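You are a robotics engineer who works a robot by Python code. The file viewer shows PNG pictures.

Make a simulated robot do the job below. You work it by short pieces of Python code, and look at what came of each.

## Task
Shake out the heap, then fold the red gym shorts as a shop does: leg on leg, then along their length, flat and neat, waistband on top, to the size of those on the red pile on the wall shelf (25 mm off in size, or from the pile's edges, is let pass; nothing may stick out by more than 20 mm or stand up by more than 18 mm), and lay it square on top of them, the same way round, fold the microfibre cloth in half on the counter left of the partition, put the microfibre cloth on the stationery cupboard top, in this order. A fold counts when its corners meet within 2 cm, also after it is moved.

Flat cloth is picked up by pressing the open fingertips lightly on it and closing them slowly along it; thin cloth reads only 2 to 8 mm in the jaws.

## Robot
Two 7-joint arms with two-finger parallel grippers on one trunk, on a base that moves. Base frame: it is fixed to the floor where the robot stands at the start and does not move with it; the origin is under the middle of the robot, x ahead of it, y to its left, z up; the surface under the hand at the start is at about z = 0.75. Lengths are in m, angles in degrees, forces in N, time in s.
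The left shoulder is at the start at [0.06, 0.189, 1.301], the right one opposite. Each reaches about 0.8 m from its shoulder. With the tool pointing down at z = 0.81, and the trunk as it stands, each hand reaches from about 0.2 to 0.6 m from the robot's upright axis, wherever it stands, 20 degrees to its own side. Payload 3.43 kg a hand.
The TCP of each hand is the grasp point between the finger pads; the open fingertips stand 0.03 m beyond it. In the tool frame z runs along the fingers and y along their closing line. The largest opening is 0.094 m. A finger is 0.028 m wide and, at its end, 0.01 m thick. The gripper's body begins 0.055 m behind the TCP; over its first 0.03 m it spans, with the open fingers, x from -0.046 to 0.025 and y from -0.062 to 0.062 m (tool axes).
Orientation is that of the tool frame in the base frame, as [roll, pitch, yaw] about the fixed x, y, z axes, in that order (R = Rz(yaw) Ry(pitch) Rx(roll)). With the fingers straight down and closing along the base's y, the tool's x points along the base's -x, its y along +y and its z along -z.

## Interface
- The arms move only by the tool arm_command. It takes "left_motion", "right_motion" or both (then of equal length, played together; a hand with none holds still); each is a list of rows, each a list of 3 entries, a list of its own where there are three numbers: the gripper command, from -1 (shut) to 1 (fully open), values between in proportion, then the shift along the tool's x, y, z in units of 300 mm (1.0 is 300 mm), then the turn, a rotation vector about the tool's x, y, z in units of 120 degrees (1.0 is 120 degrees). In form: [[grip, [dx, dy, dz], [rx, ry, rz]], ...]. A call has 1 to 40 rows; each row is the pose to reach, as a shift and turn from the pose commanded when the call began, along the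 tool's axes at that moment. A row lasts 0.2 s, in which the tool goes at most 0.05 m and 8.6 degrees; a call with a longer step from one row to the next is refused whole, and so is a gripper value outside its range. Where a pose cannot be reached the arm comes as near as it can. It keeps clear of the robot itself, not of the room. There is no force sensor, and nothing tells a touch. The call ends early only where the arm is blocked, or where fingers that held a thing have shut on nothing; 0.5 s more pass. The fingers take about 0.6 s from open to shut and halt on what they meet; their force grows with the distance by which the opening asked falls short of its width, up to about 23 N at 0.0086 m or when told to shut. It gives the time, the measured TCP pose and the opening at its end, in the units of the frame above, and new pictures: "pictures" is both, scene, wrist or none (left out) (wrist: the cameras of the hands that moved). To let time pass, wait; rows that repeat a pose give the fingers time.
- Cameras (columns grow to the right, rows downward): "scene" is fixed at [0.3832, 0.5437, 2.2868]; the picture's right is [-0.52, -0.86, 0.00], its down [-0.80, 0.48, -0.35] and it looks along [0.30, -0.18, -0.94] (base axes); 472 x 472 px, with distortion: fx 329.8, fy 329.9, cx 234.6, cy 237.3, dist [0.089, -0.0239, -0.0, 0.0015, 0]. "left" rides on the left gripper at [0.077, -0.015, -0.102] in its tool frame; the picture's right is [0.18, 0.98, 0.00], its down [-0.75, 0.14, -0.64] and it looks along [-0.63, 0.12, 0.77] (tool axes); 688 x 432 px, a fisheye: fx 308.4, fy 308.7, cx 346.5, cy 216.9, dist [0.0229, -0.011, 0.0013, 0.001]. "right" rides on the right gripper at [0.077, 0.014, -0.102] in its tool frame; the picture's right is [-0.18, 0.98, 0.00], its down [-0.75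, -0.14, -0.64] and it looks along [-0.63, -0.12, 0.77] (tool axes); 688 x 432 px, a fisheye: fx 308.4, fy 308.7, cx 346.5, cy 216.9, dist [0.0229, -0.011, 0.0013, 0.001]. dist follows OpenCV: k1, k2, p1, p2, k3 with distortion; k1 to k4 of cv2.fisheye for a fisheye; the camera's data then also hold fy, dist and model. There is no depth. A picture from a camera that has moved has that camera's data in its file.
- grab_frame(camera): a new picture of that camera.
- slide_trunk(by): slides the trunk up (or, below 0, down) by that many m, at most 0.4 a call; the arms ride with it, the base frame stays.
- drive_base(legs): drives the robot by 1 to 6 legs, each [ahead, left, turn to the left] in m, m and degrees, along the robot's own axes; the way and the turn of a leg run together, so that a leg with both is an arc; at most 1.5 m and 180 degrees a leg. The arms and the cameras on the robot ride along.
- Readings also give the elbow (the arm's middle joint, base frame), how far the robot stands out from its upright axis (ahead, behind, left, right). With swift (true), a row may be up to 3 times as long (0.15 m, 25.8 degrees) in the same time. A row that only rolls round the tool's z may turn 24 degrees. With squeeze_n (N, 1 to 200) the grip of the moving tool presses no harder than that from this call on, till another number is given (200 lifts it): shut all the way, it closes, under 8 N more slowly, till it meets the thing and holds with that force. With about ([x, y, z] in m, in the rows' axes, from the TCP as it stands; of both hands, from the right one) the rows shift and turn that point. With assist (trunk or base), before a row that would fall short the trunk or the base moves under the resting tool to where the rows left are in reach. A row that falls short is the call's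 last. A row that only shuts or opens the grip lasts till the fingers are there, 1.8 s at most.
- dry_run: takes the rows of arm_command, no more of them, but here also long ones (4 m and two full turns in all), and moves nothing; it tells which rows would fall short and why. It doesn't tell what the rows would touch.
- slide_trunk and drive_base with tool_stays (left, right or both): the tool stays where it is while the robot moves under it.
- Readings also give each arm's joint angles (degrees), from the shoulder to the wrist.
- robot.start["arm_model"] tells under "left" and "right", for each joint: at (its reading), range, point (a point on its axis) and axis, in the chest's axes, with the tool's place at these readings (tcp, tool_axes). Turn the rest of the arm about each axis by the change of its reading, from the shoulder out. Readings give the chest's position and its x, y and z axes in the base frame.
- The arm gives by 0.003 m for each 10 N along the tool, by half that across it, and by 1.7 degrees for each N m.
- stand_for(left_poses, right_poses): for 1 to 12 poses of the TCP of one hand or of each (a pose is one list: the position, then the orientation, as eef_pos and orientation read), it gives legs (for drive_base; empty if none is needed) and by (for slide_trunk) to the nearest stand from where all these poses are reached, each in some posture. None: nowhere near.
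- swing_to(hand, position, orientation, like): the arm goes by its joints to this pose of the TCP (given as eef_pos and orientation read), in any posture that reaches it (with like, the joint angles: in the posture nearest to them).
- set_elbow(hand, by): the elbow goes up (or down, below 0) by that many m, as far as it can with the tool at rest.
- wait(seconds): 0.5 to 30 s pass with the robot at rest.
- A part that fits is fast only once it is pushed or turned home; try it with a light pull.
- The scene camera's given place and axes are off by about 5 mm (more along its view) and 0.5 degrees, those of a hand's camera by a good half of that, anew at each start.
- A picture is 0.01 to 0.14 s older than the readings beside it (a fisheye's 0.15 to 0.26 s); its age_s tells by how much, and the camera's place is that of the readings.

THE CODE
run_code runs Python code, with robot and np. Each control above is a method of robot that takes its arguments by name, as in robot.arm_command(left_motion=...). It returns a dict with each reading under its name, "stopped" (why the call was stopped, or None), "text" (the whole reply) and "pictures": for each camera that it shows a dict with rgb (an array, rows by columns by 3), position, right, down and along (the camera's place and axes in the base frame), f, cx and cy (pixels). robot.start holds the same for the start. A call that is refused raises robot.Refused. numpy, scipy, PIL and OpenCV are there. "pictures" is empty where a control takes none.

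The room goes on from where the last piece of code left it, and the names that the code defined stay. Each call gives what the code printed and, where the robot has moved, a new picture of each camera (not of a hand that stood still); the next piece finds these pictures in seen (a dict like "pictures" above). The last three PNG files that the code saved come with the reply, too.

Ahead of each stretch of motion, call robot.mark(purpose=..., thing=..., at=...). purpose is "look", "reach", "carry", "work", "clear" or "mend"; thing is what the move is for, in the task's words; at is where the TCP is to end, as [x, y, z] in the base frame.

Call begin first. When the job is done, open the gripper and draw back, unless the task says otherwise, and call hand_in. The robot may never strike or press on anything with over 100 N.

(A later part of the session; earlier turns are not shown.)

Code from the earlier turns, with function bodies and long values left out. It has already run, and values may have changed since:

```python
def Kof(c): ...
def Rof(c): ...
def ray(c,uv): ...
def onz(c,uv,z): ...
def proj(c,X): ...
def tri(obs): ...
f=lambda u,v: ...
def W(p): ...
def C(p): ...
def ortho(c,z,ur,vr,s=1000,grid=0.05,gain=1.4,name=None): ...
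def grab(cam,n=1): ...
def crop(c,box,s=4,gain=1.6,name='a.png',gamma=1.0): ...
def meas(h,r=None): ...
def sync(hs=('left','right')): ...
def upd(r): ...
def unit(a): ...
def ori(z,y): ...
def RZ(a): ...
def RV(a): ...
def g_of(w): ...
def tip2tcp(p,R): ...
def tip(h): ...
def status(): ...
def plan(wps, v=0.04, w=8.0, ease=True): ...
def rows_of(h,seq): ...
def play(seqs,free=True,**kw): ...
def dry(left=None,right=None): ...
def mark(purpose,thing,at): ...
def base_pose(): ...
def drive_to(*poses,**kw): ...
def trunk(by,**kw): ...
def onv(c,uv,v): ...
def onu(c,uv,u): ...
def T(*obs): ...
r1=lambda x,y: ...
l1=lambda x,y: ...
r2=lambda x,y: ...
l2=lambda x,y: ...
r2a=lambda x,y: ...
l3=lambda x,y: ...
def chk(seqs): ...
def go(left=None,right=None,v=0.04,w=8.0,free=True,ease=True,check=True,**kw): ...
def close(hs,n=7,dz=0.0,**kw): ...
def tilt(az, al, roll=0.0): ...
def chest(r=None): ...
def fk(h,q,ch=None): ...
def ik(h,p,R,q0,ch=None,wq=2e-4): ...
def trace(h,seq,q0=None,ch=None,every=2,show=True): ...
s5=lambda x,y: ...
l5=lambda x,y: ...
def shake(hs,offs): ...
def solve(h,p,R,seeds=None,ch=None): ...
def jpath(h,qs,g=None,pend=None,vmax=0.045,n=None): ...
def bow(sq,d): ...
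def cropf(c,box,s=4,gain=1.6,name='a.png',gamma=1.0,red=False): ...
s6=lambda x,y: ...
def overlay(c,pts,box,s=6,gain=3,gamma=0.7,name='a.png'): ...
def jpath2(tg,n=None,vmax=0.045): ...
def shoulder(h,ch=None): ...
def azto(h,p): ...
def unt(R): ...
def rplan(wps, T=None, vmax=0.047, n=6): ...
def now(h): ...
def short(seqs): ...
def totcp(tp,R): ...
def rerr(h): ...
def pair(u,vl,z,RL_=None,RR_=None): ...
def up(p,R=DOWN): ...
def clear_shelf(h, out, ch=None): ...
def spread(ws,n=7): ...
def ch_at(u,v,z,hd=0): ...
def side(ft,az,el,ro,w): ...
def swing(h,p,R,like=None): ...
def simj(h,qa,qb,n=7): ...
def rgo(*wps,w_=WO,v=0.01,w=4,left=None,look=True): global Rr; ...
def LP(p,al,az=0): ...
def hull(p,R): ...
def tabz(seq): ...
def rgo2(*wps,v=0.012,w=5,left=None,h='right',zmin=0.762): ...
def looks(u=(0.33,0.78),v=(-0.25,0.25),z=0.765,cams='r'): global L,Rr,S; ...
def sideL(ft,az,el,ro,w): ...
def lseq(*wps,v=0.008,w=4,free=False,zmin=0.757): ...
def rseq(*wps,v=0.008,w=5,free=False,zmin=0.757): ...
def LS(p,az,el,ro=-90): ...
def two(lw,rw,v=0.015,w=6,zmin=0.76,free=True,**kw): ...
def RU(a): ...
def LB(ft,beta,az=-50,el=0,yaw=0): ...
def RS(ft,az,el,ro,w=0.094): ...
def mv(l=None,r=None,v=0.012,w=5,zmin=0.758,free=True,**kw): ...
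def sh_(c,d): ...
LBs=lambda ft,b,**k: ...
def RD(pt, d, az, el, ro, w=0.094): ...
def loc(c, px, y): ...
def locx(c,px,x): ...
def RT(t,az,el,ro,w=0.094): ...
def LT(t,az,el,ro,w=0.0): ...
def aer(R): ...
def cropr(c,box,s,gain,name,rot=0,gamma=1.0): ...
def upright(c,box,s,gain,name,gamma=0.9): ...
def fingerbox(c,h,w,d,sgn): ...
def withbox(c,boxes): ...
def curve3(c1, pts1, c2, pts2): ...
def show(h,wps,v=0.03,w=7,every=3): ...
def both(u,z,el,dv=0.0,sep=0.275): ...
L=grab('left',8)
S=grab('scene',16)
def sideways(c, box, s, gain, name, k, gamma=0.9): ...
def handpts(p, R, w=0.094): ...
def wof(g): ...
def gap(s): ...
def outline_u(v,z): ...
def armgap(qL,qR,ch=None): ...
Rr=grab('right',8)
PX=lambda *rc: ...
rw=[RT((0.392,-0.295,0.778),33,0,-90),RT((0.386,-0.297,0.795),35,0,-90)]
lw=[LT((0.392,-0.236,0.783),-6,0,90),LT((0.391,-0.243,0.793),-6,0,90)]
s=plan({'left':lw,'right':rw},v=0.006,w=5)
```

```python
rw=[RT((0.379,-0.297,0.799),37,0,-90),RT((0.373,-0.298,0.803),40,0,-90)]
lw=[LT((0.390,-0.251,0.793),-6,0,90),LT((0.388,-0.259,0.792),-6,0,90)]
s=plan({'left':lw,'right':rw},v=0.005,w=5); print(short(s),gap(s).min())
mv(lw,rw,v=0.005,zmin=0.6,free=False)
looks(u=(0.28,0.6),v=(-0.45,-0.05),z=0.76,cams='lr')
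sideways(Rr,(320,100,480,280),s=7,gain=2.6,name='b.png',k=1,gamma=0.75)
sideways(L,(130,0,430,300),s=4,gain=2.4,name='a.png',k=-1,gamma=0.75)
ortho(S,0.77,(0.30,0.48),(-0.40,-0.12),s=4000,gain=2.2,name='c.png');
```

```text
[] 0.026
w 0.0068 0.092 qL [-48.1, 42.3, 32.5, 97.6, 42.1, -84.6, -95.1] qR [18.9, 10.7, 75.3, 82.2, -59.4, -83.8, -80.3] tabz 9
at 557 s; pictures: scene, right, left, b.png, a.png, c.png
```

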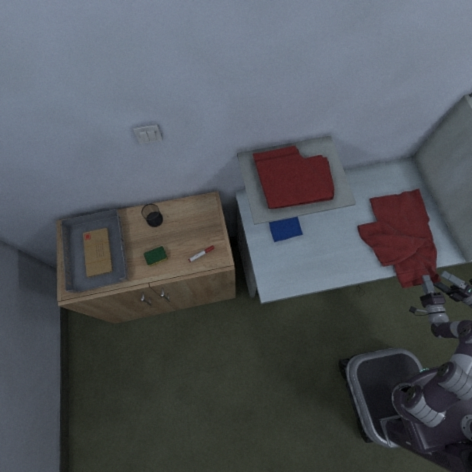

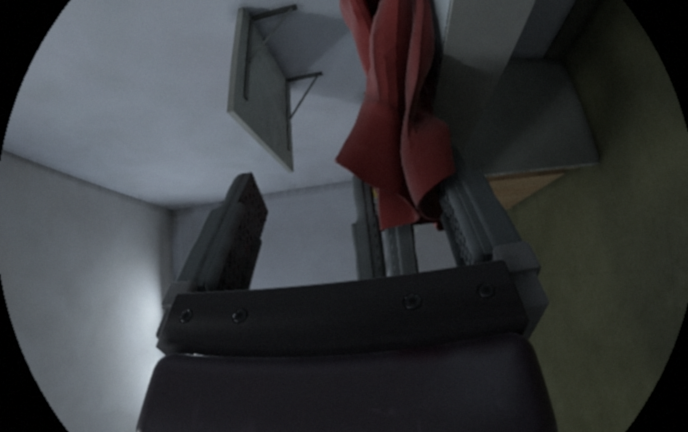

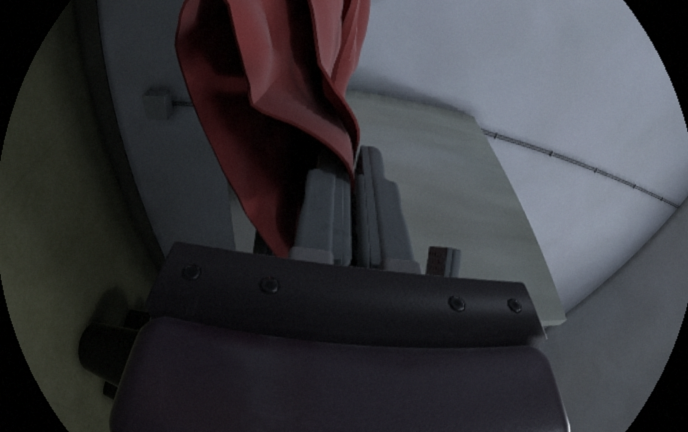

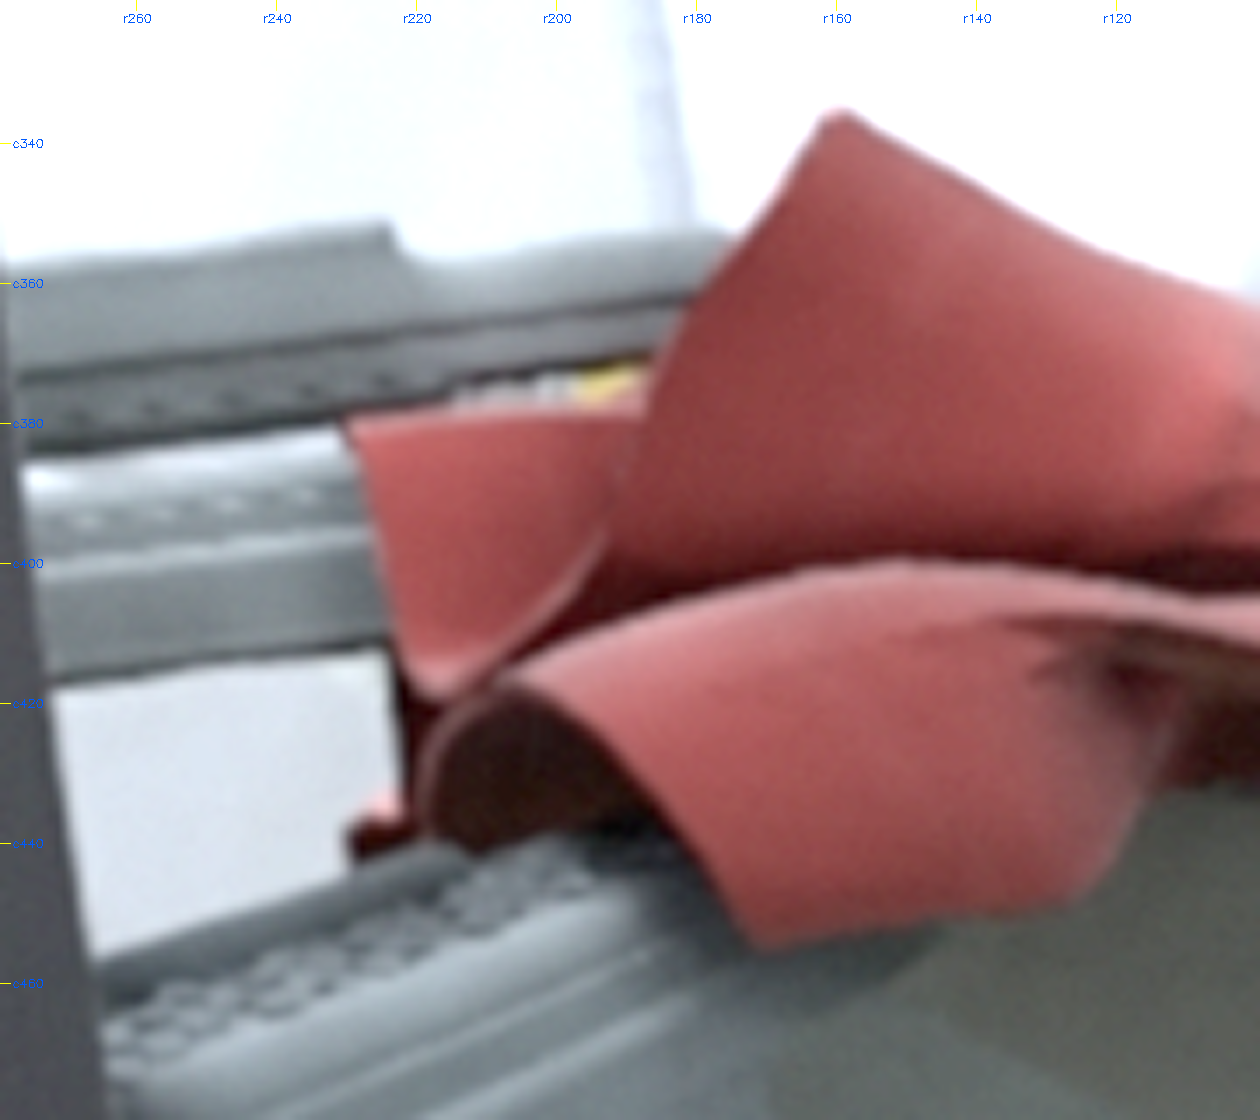

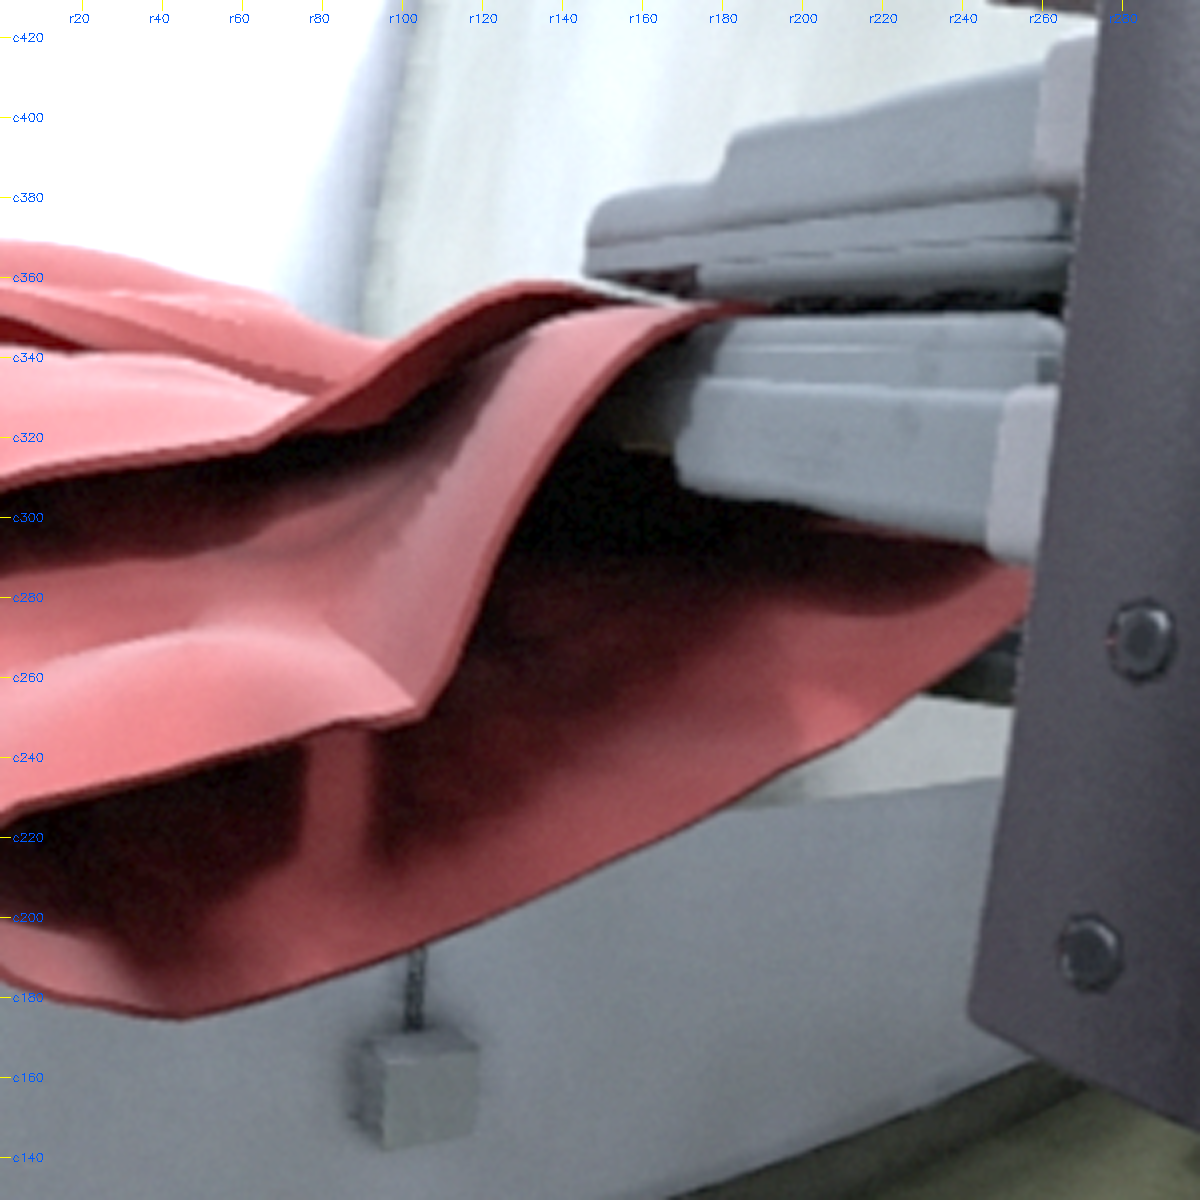

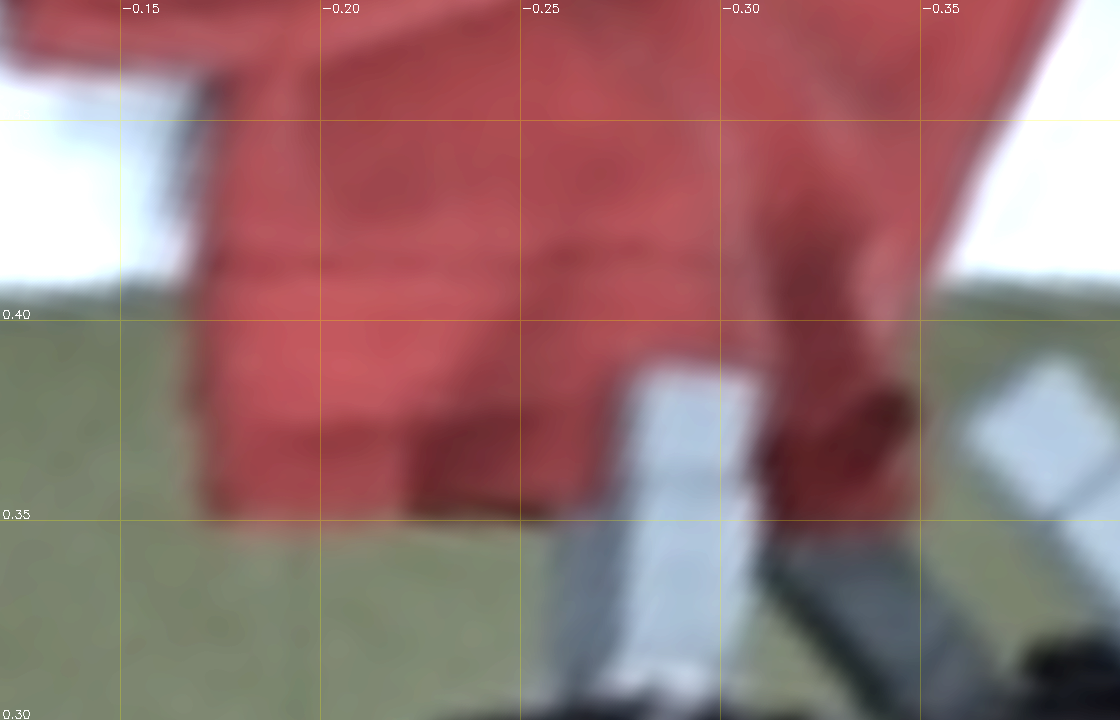

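```python
status()
lw=[LT((0.388,-0.259,0.801),-6,0,90,0.026),LT((0.388,-0.259,0.801),-6,0,90,0.026),LT((0.404,-0.259,0.801),-6,0,90,0.026)]
mark('mend','red gym shorts',lw[-1][0])
mv(l=lw,v=0.005,zmin=0.6,free=False)
def look2():
    looks(u=(0.28,0.6),v=(-0.45,-0.05),z=0.76,cams='lr')
    sideways(Rr,(300,80,480,280),s=6,gain=2.6,name='b.png',k=1,gamma=0.75)
    sideways(L,(150,0,450,300),s=4,gain=2.4,name='a.png',k=-1,gamma=0.75)
    ortho(S,0.77,(0.30,0.48),(-0.40,-0.12),s=4000,gain=2.2,name='c.png')
look2()
```

```text
t 557.5 stopped None base [-0.1332 -0.168 ] 0.2 chest z 0.9292
  left tcp [ 0.3586 -0.2554  0.7913] tip [ 0.3885 -0.2586  0.7914] z [ 0.99 -0.11  0.  ] y [-0. -0.  1.] w 0.0068 err [ 0.0005  0.0004 -0.0007] 
      q [-48.1, 42.3, 32.5, 97.6, 42.1, -84.6, -95.1] elb [ 0.106 -0.181  1.055]
  right tcp [ 0.3499 -0.3174  0.8025] tip [ 0.3729 -0.2981  0.8024] z [ 0.77  0.64 -0.  ] y [ 0.   -0.01 -1.  ] w 0.092 err [-0.0001 -0.0001 -0.0005] 
      q [18.9, 10.7, 75.3, 82.2, -59.4, -83.8, -80.3] elb [ 0.107 -0.42   1.062]
w 0.0262 0.092 qL [-46.1, 41.8, 31.1, 96.8, 40.4, -82.2, -96.7] qR [18.8, 10.7, 75.3, 82.2, -59.3, -83.8, -80.3] tabz 9
at 559 s; pictures: scene, left, b.png, a.png, c.png
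```

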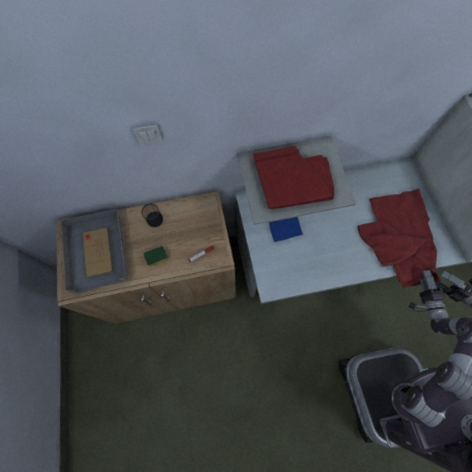

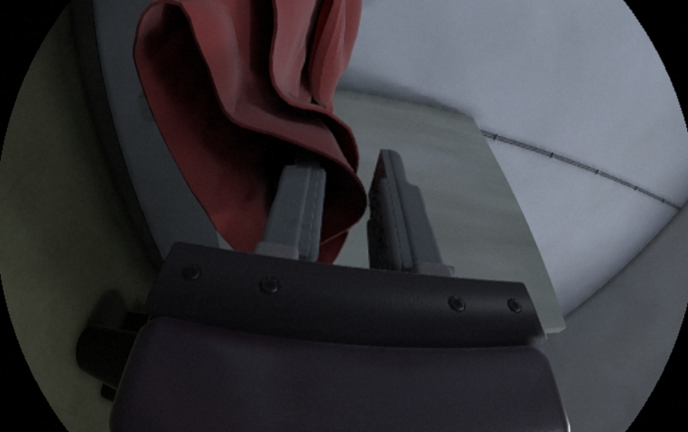

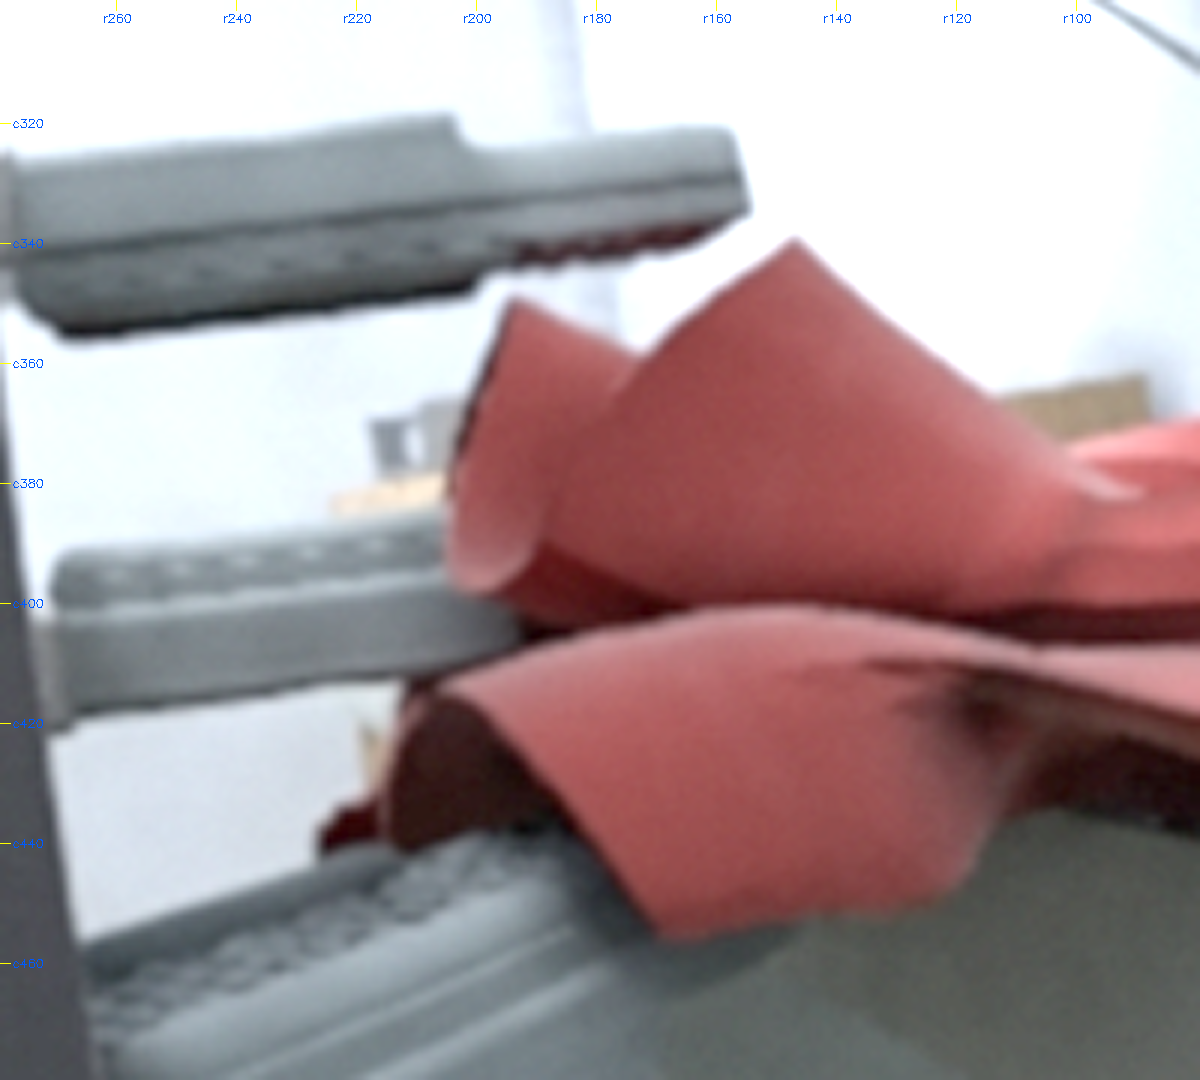

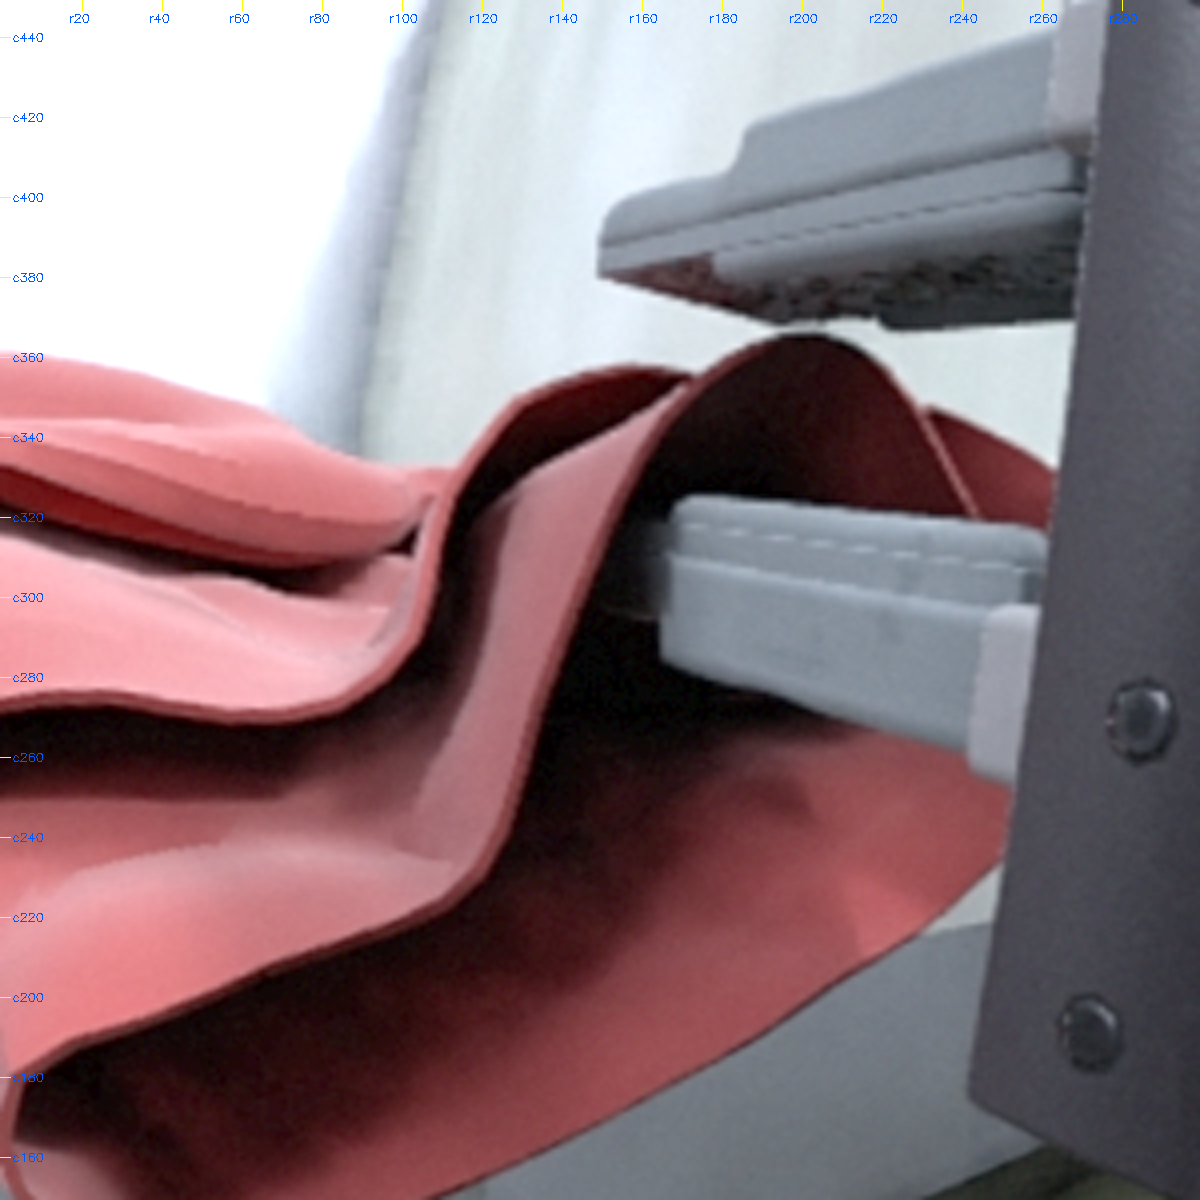

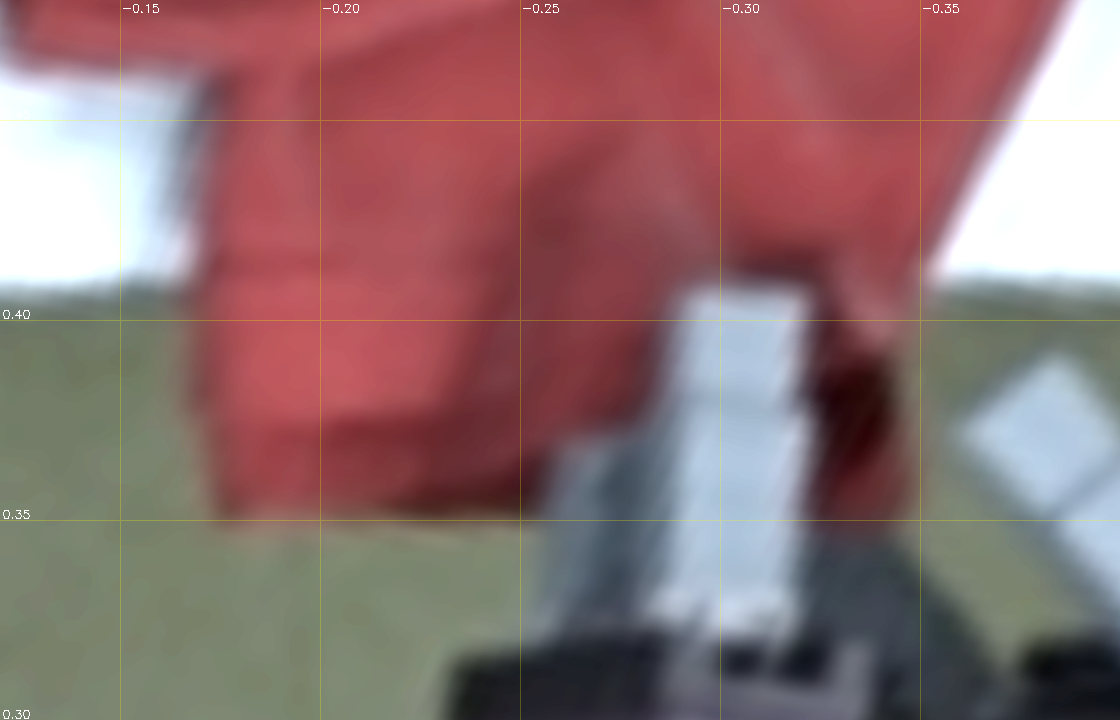

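```python
lw=[LT((0.388,-0.261,0.795),-6,0,90,0.03),LT((0.36,-0.260,0.789),-6,2,90,0.034),LT((0.335,-0.25,0.787),-7,6,90,0.036)]
s=plan({'left':lw},v=0.008,w=5); print(short(s),gap(s).min())
mark('clear','red gym shorts',lw[-1][0])
mv(l=lw,v=0.008,zmin=0.6)
look2()
```

```text
[] 0.014
w 0.0342 0.092 qL [-53.8, 35.0, 35.6, 107.3, 47.1, -82.7, -91.6] qR [18.8, 10.8, 75.3, 82.1, -59.3, -83.8, -80.3] tabz 9
at 562 s; pictures: scene, left, b.png, a.png, c.png
```

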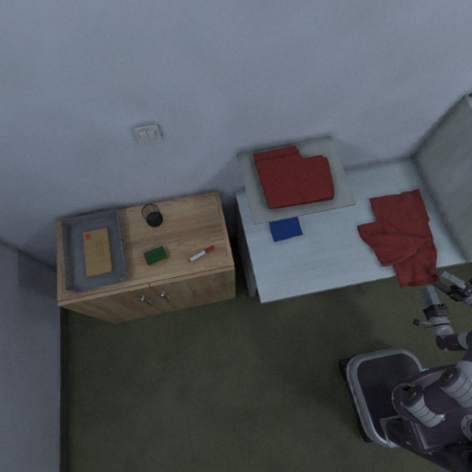

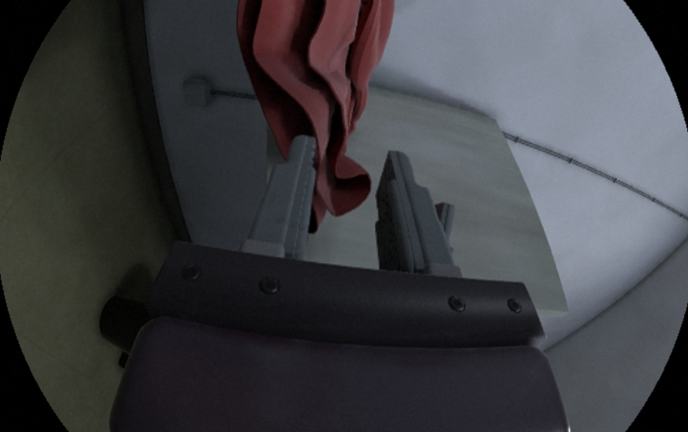

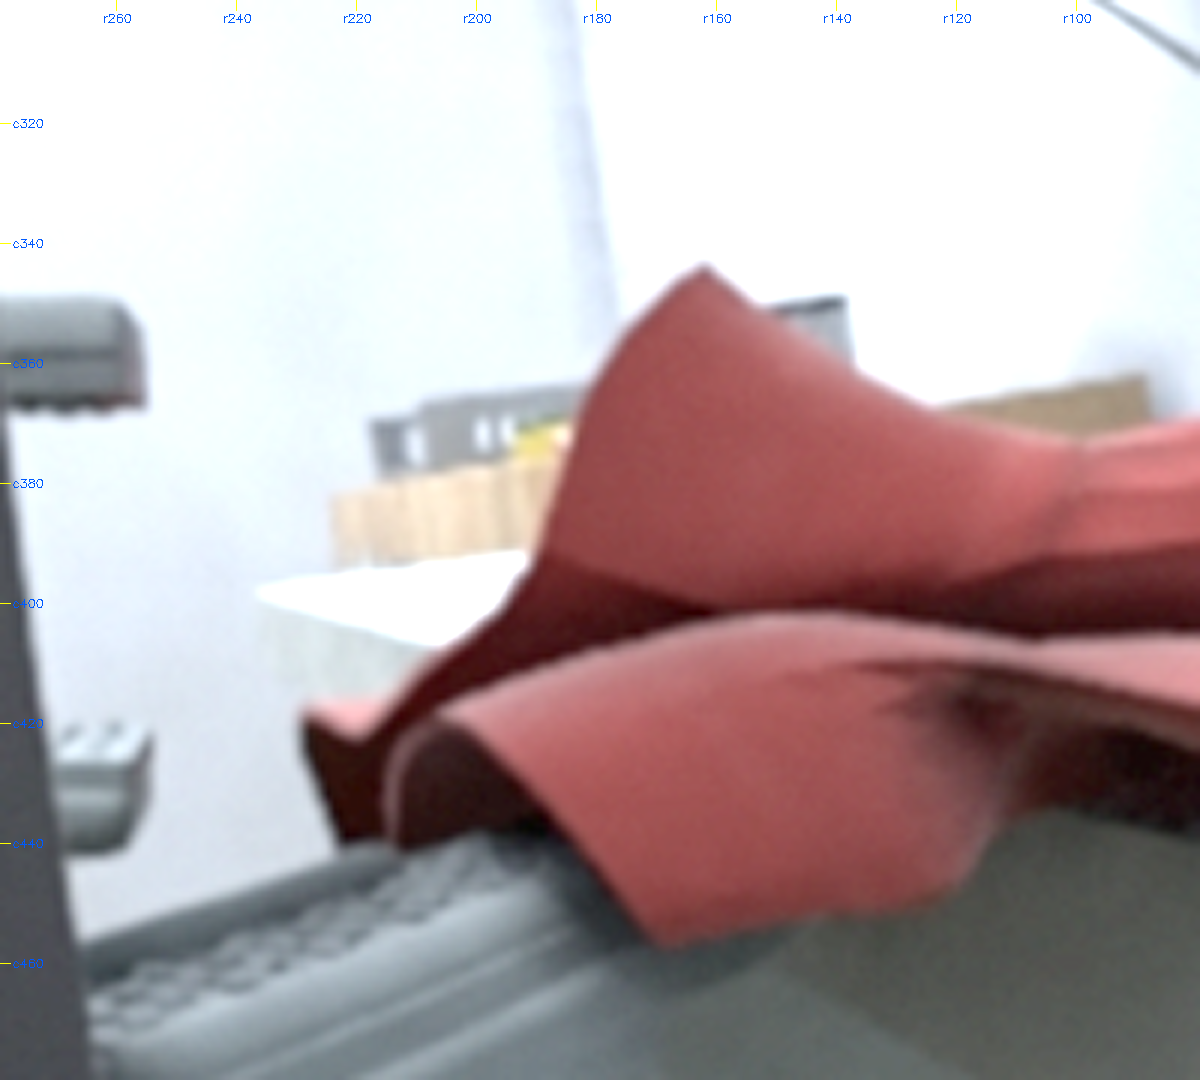

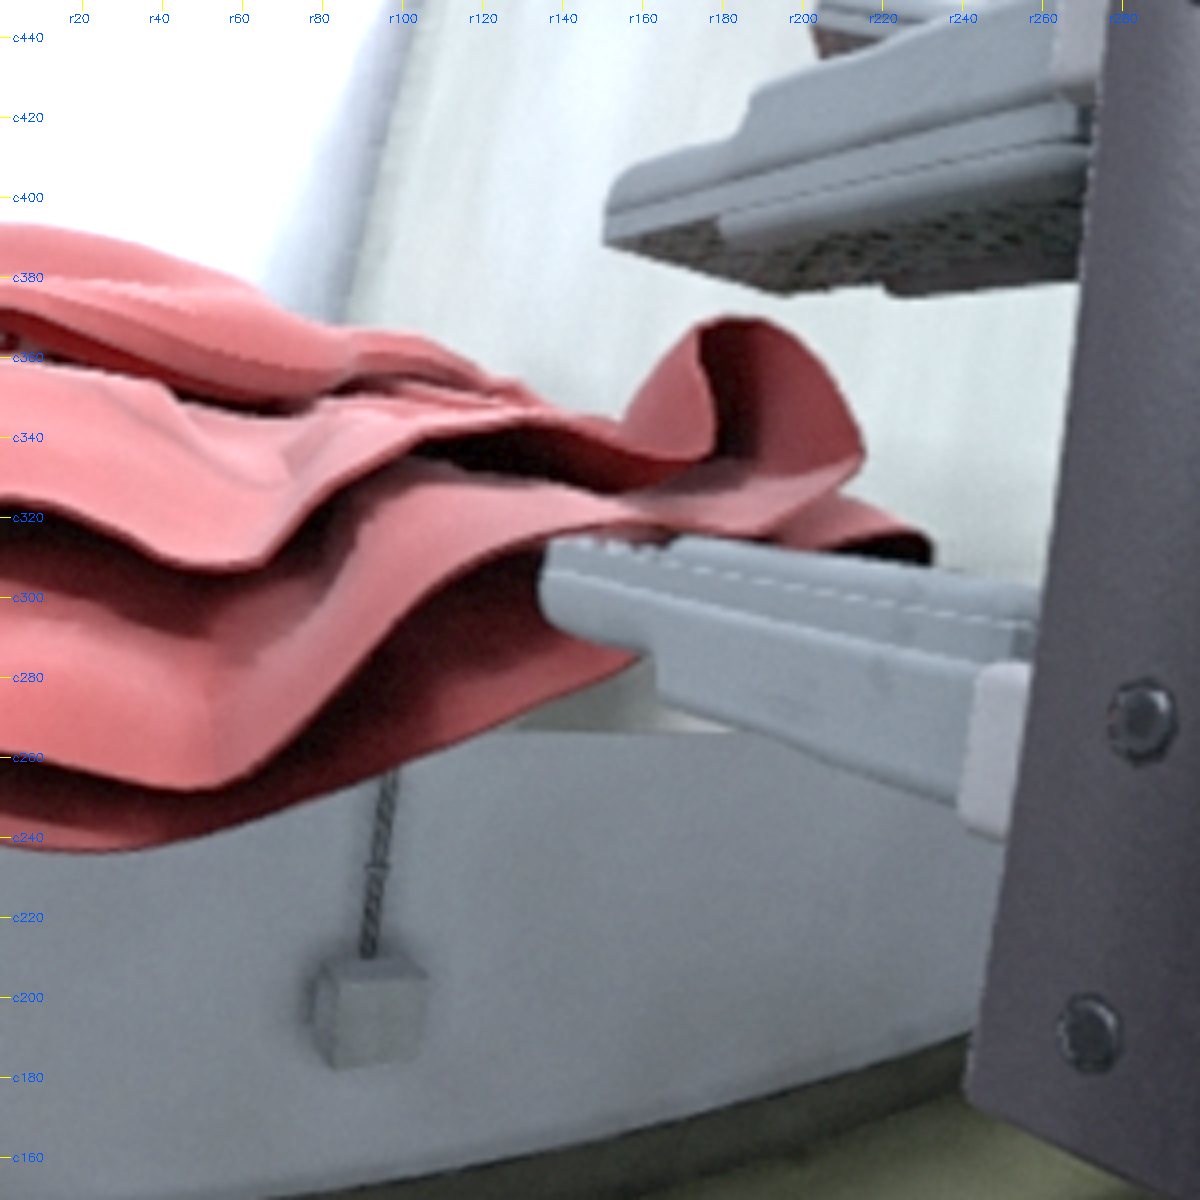

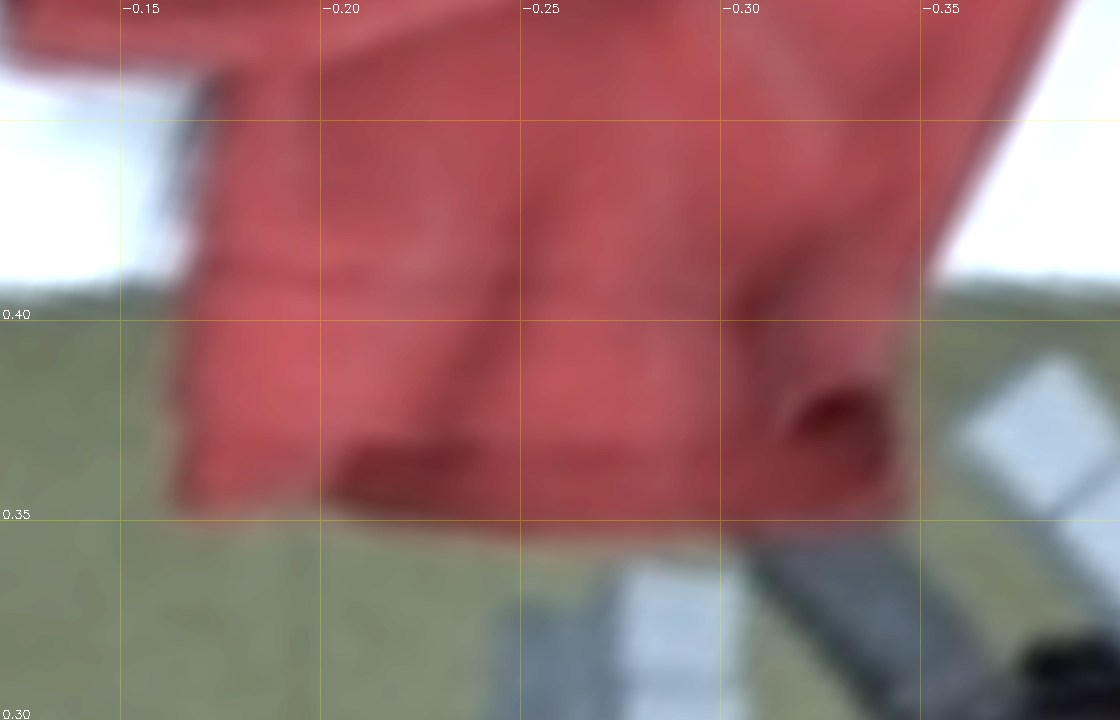

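```python
status()
oe=PX((0,325),(20,321),(40,310),(60,307),(80,327),(105,340),(130,345),(150,338),(170,335),(178,345),(175,368),(188,370),(215,335))
print(onu(L,oe,0.375).round(3).tolist())
print('inner edge',onu(L,PX((0,260),(55,252),(80,278),(100,298),(130,315),(160,320),(190,317)),0.35).round(3).tolist())
print('inner under',onu(L,PX((110,333),(130,330),(150,326),(90,322),(30,295)),0.375).round(3).tolist())
print(T((Rr,(343,162)),(L,(370,182))),T((Rr,(393,190)),(L,(335,215))),T((Rr,(418,229)),(L,(318,150))))
sideways(L,(280,60,400,240),s=7,gain=3,name='a.png',k=-1,gamma=0.6)
```

```text
t 561.8 stopped None base [-0.1332 -0.168 ] 0.2 chest z 0.9292
  left tcp [ 0.3058 -0.245   0.7891] tip [ 0.3354 -0.2485  0.786 ] z [ 0.99 -0.12 -0.1 ] y [ 0.1  -0.01  0.99] w 0.0342 err [0. 0. 0.] 
      q [-53.8, 35.0, 35.6, 107.3, 47.1, -82.7, -91.6] elb [ 0.076 -0.184  1.08 ]
  right tcp [ 0.3502 -0.3171  0.8023] tip [ 0.3732 -0.2978  0.8022] z [ 0.77  0.64 -0.  ] y [ 0.   -0.01 -1.  ] w 0.092 err [ 0.0002  0.0002 -0.0007] 
      q [18.8, 10.8, 75.3, 82.1, -59.3, -83.8, -80.3] elb [ 0.107 -0.42   1.062]
[[0.375, -0.178, 0.759], [0.375, -0.189, 0.758], [0.375, -0.201, 0.754], [0.375, -0.212, 0.754], [0.375, -0.222, 0.766], [0.375, -0.236, 0.775], [0.375, -0.251, 0.781], [0.375, -0.267, 0.779], [0.375, -0.283, 0.78], [0.375, -0.288, 0.787], [0.375, -0.281, 0.802], [0.375, -0.292, 0.805], [0.375, -0.325, 0.786]]
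inner edge [[0.35, -0.178, 0.734], [0.35, -0.205, 0.732], [0.35, -0.216, 0.745], [0.35, -0.225, 0.756], [0.35, -0.24, 0.767], [0.35, -0.259, 0.771], [0.35, -0.281, 0.772]]
inner under [[0.375, -0.24, 0.772], [0.375, -0.254, 0.772], [0.375, -0.269, 0.772], [0.375, -0.228, 0.764], [0.375, -0.196, 0.745]]
(array([ 0.3791, -0.2901,  0.8047]), [0.0001, 0.0001]) (array([ 0.3562, -0.3058,  0.7838]), [0.002, 0.002]) (array([ 0.3437, -0.2485,  0.7687]), [0.0016, 0.0016])
at 562 s; pictures: a.png
```

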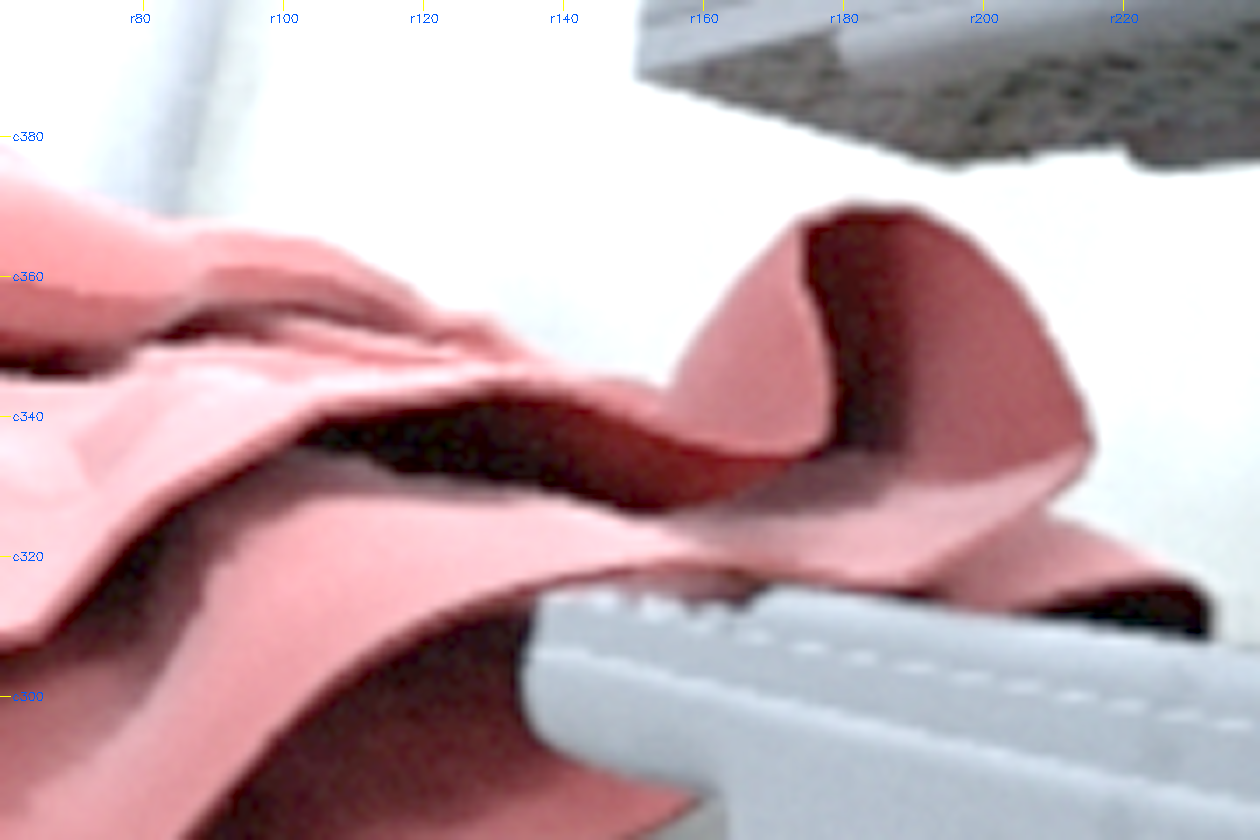

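```python
def RP(P0,az,el,w,ro=-90):
    # pose from the lower pad's tip
    n=np.array([np.sin(np.radians(el))*np.cos(np.radians(az)),np.sin(np.radians(el))*np.sin(np.radians(az)),np.cos(np.radians(el))])
    p,R,g=RT(np.array(P0)+n*w/2,az,el,ro,w); return p,R,g_of(w)
f40=np.array([0.766,0.643,0]); P0=np.array([0.373,-0.298,0.7565])
rw=[RP(P0+0.002*f40,40,14,0.085),RP(P0+0.004*f40,40,28,0.07),RP(P0+0.004*f40,40,28,0.052),RP(P0+0.002*f40,40,17,0.036),RP(P0-0.002*f40,40,2,0.024)]
lw=[LT((0.325,-0.20,0.775),-18,4,90,0.06),LT((0.322,-0.155,0.755),-28,0,90,0.094)]; lw+= [lw[-1]]*3
s=plan({'left':lw,'right':rw},v=[0.02,0.02,0.004,0.005,0.005],w=5); print(len(s['right']),short(s),gap(s).min())
H=np.vstack([handpts(p,R,wof(g)) for p,R,g in s['right']]); print(H[:,0].max())
mark('work','red gym shorts',rw[-1][0])
mv(lw,rw,v=[0.02,0.02,0.004,0.005,0.005],w=5,zmin=0.6,free=False)
look2()
sideways(Rr,(260,80,440,280),s=6,gain=2.6,name='b.png',k=1,gamma=0.75)
sideways(L,(200,0,500,300),s=4,gain=2.4,name='a.png',k=-1,gamma=0.75)
```

```text
15 [] 0.047
0.4144966759361201
w 0.0931 0.0228 qL [-18.9, 35.5, 52.8, 110.5, -9.7, -108.4, -93.1] qR [19.1, 15.4, 76.0, 79.2, -59.5, -83.0, -82.0] tabz 9
at 566 s; pictures: scene, right, left, c.png, b.png, a.png
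```

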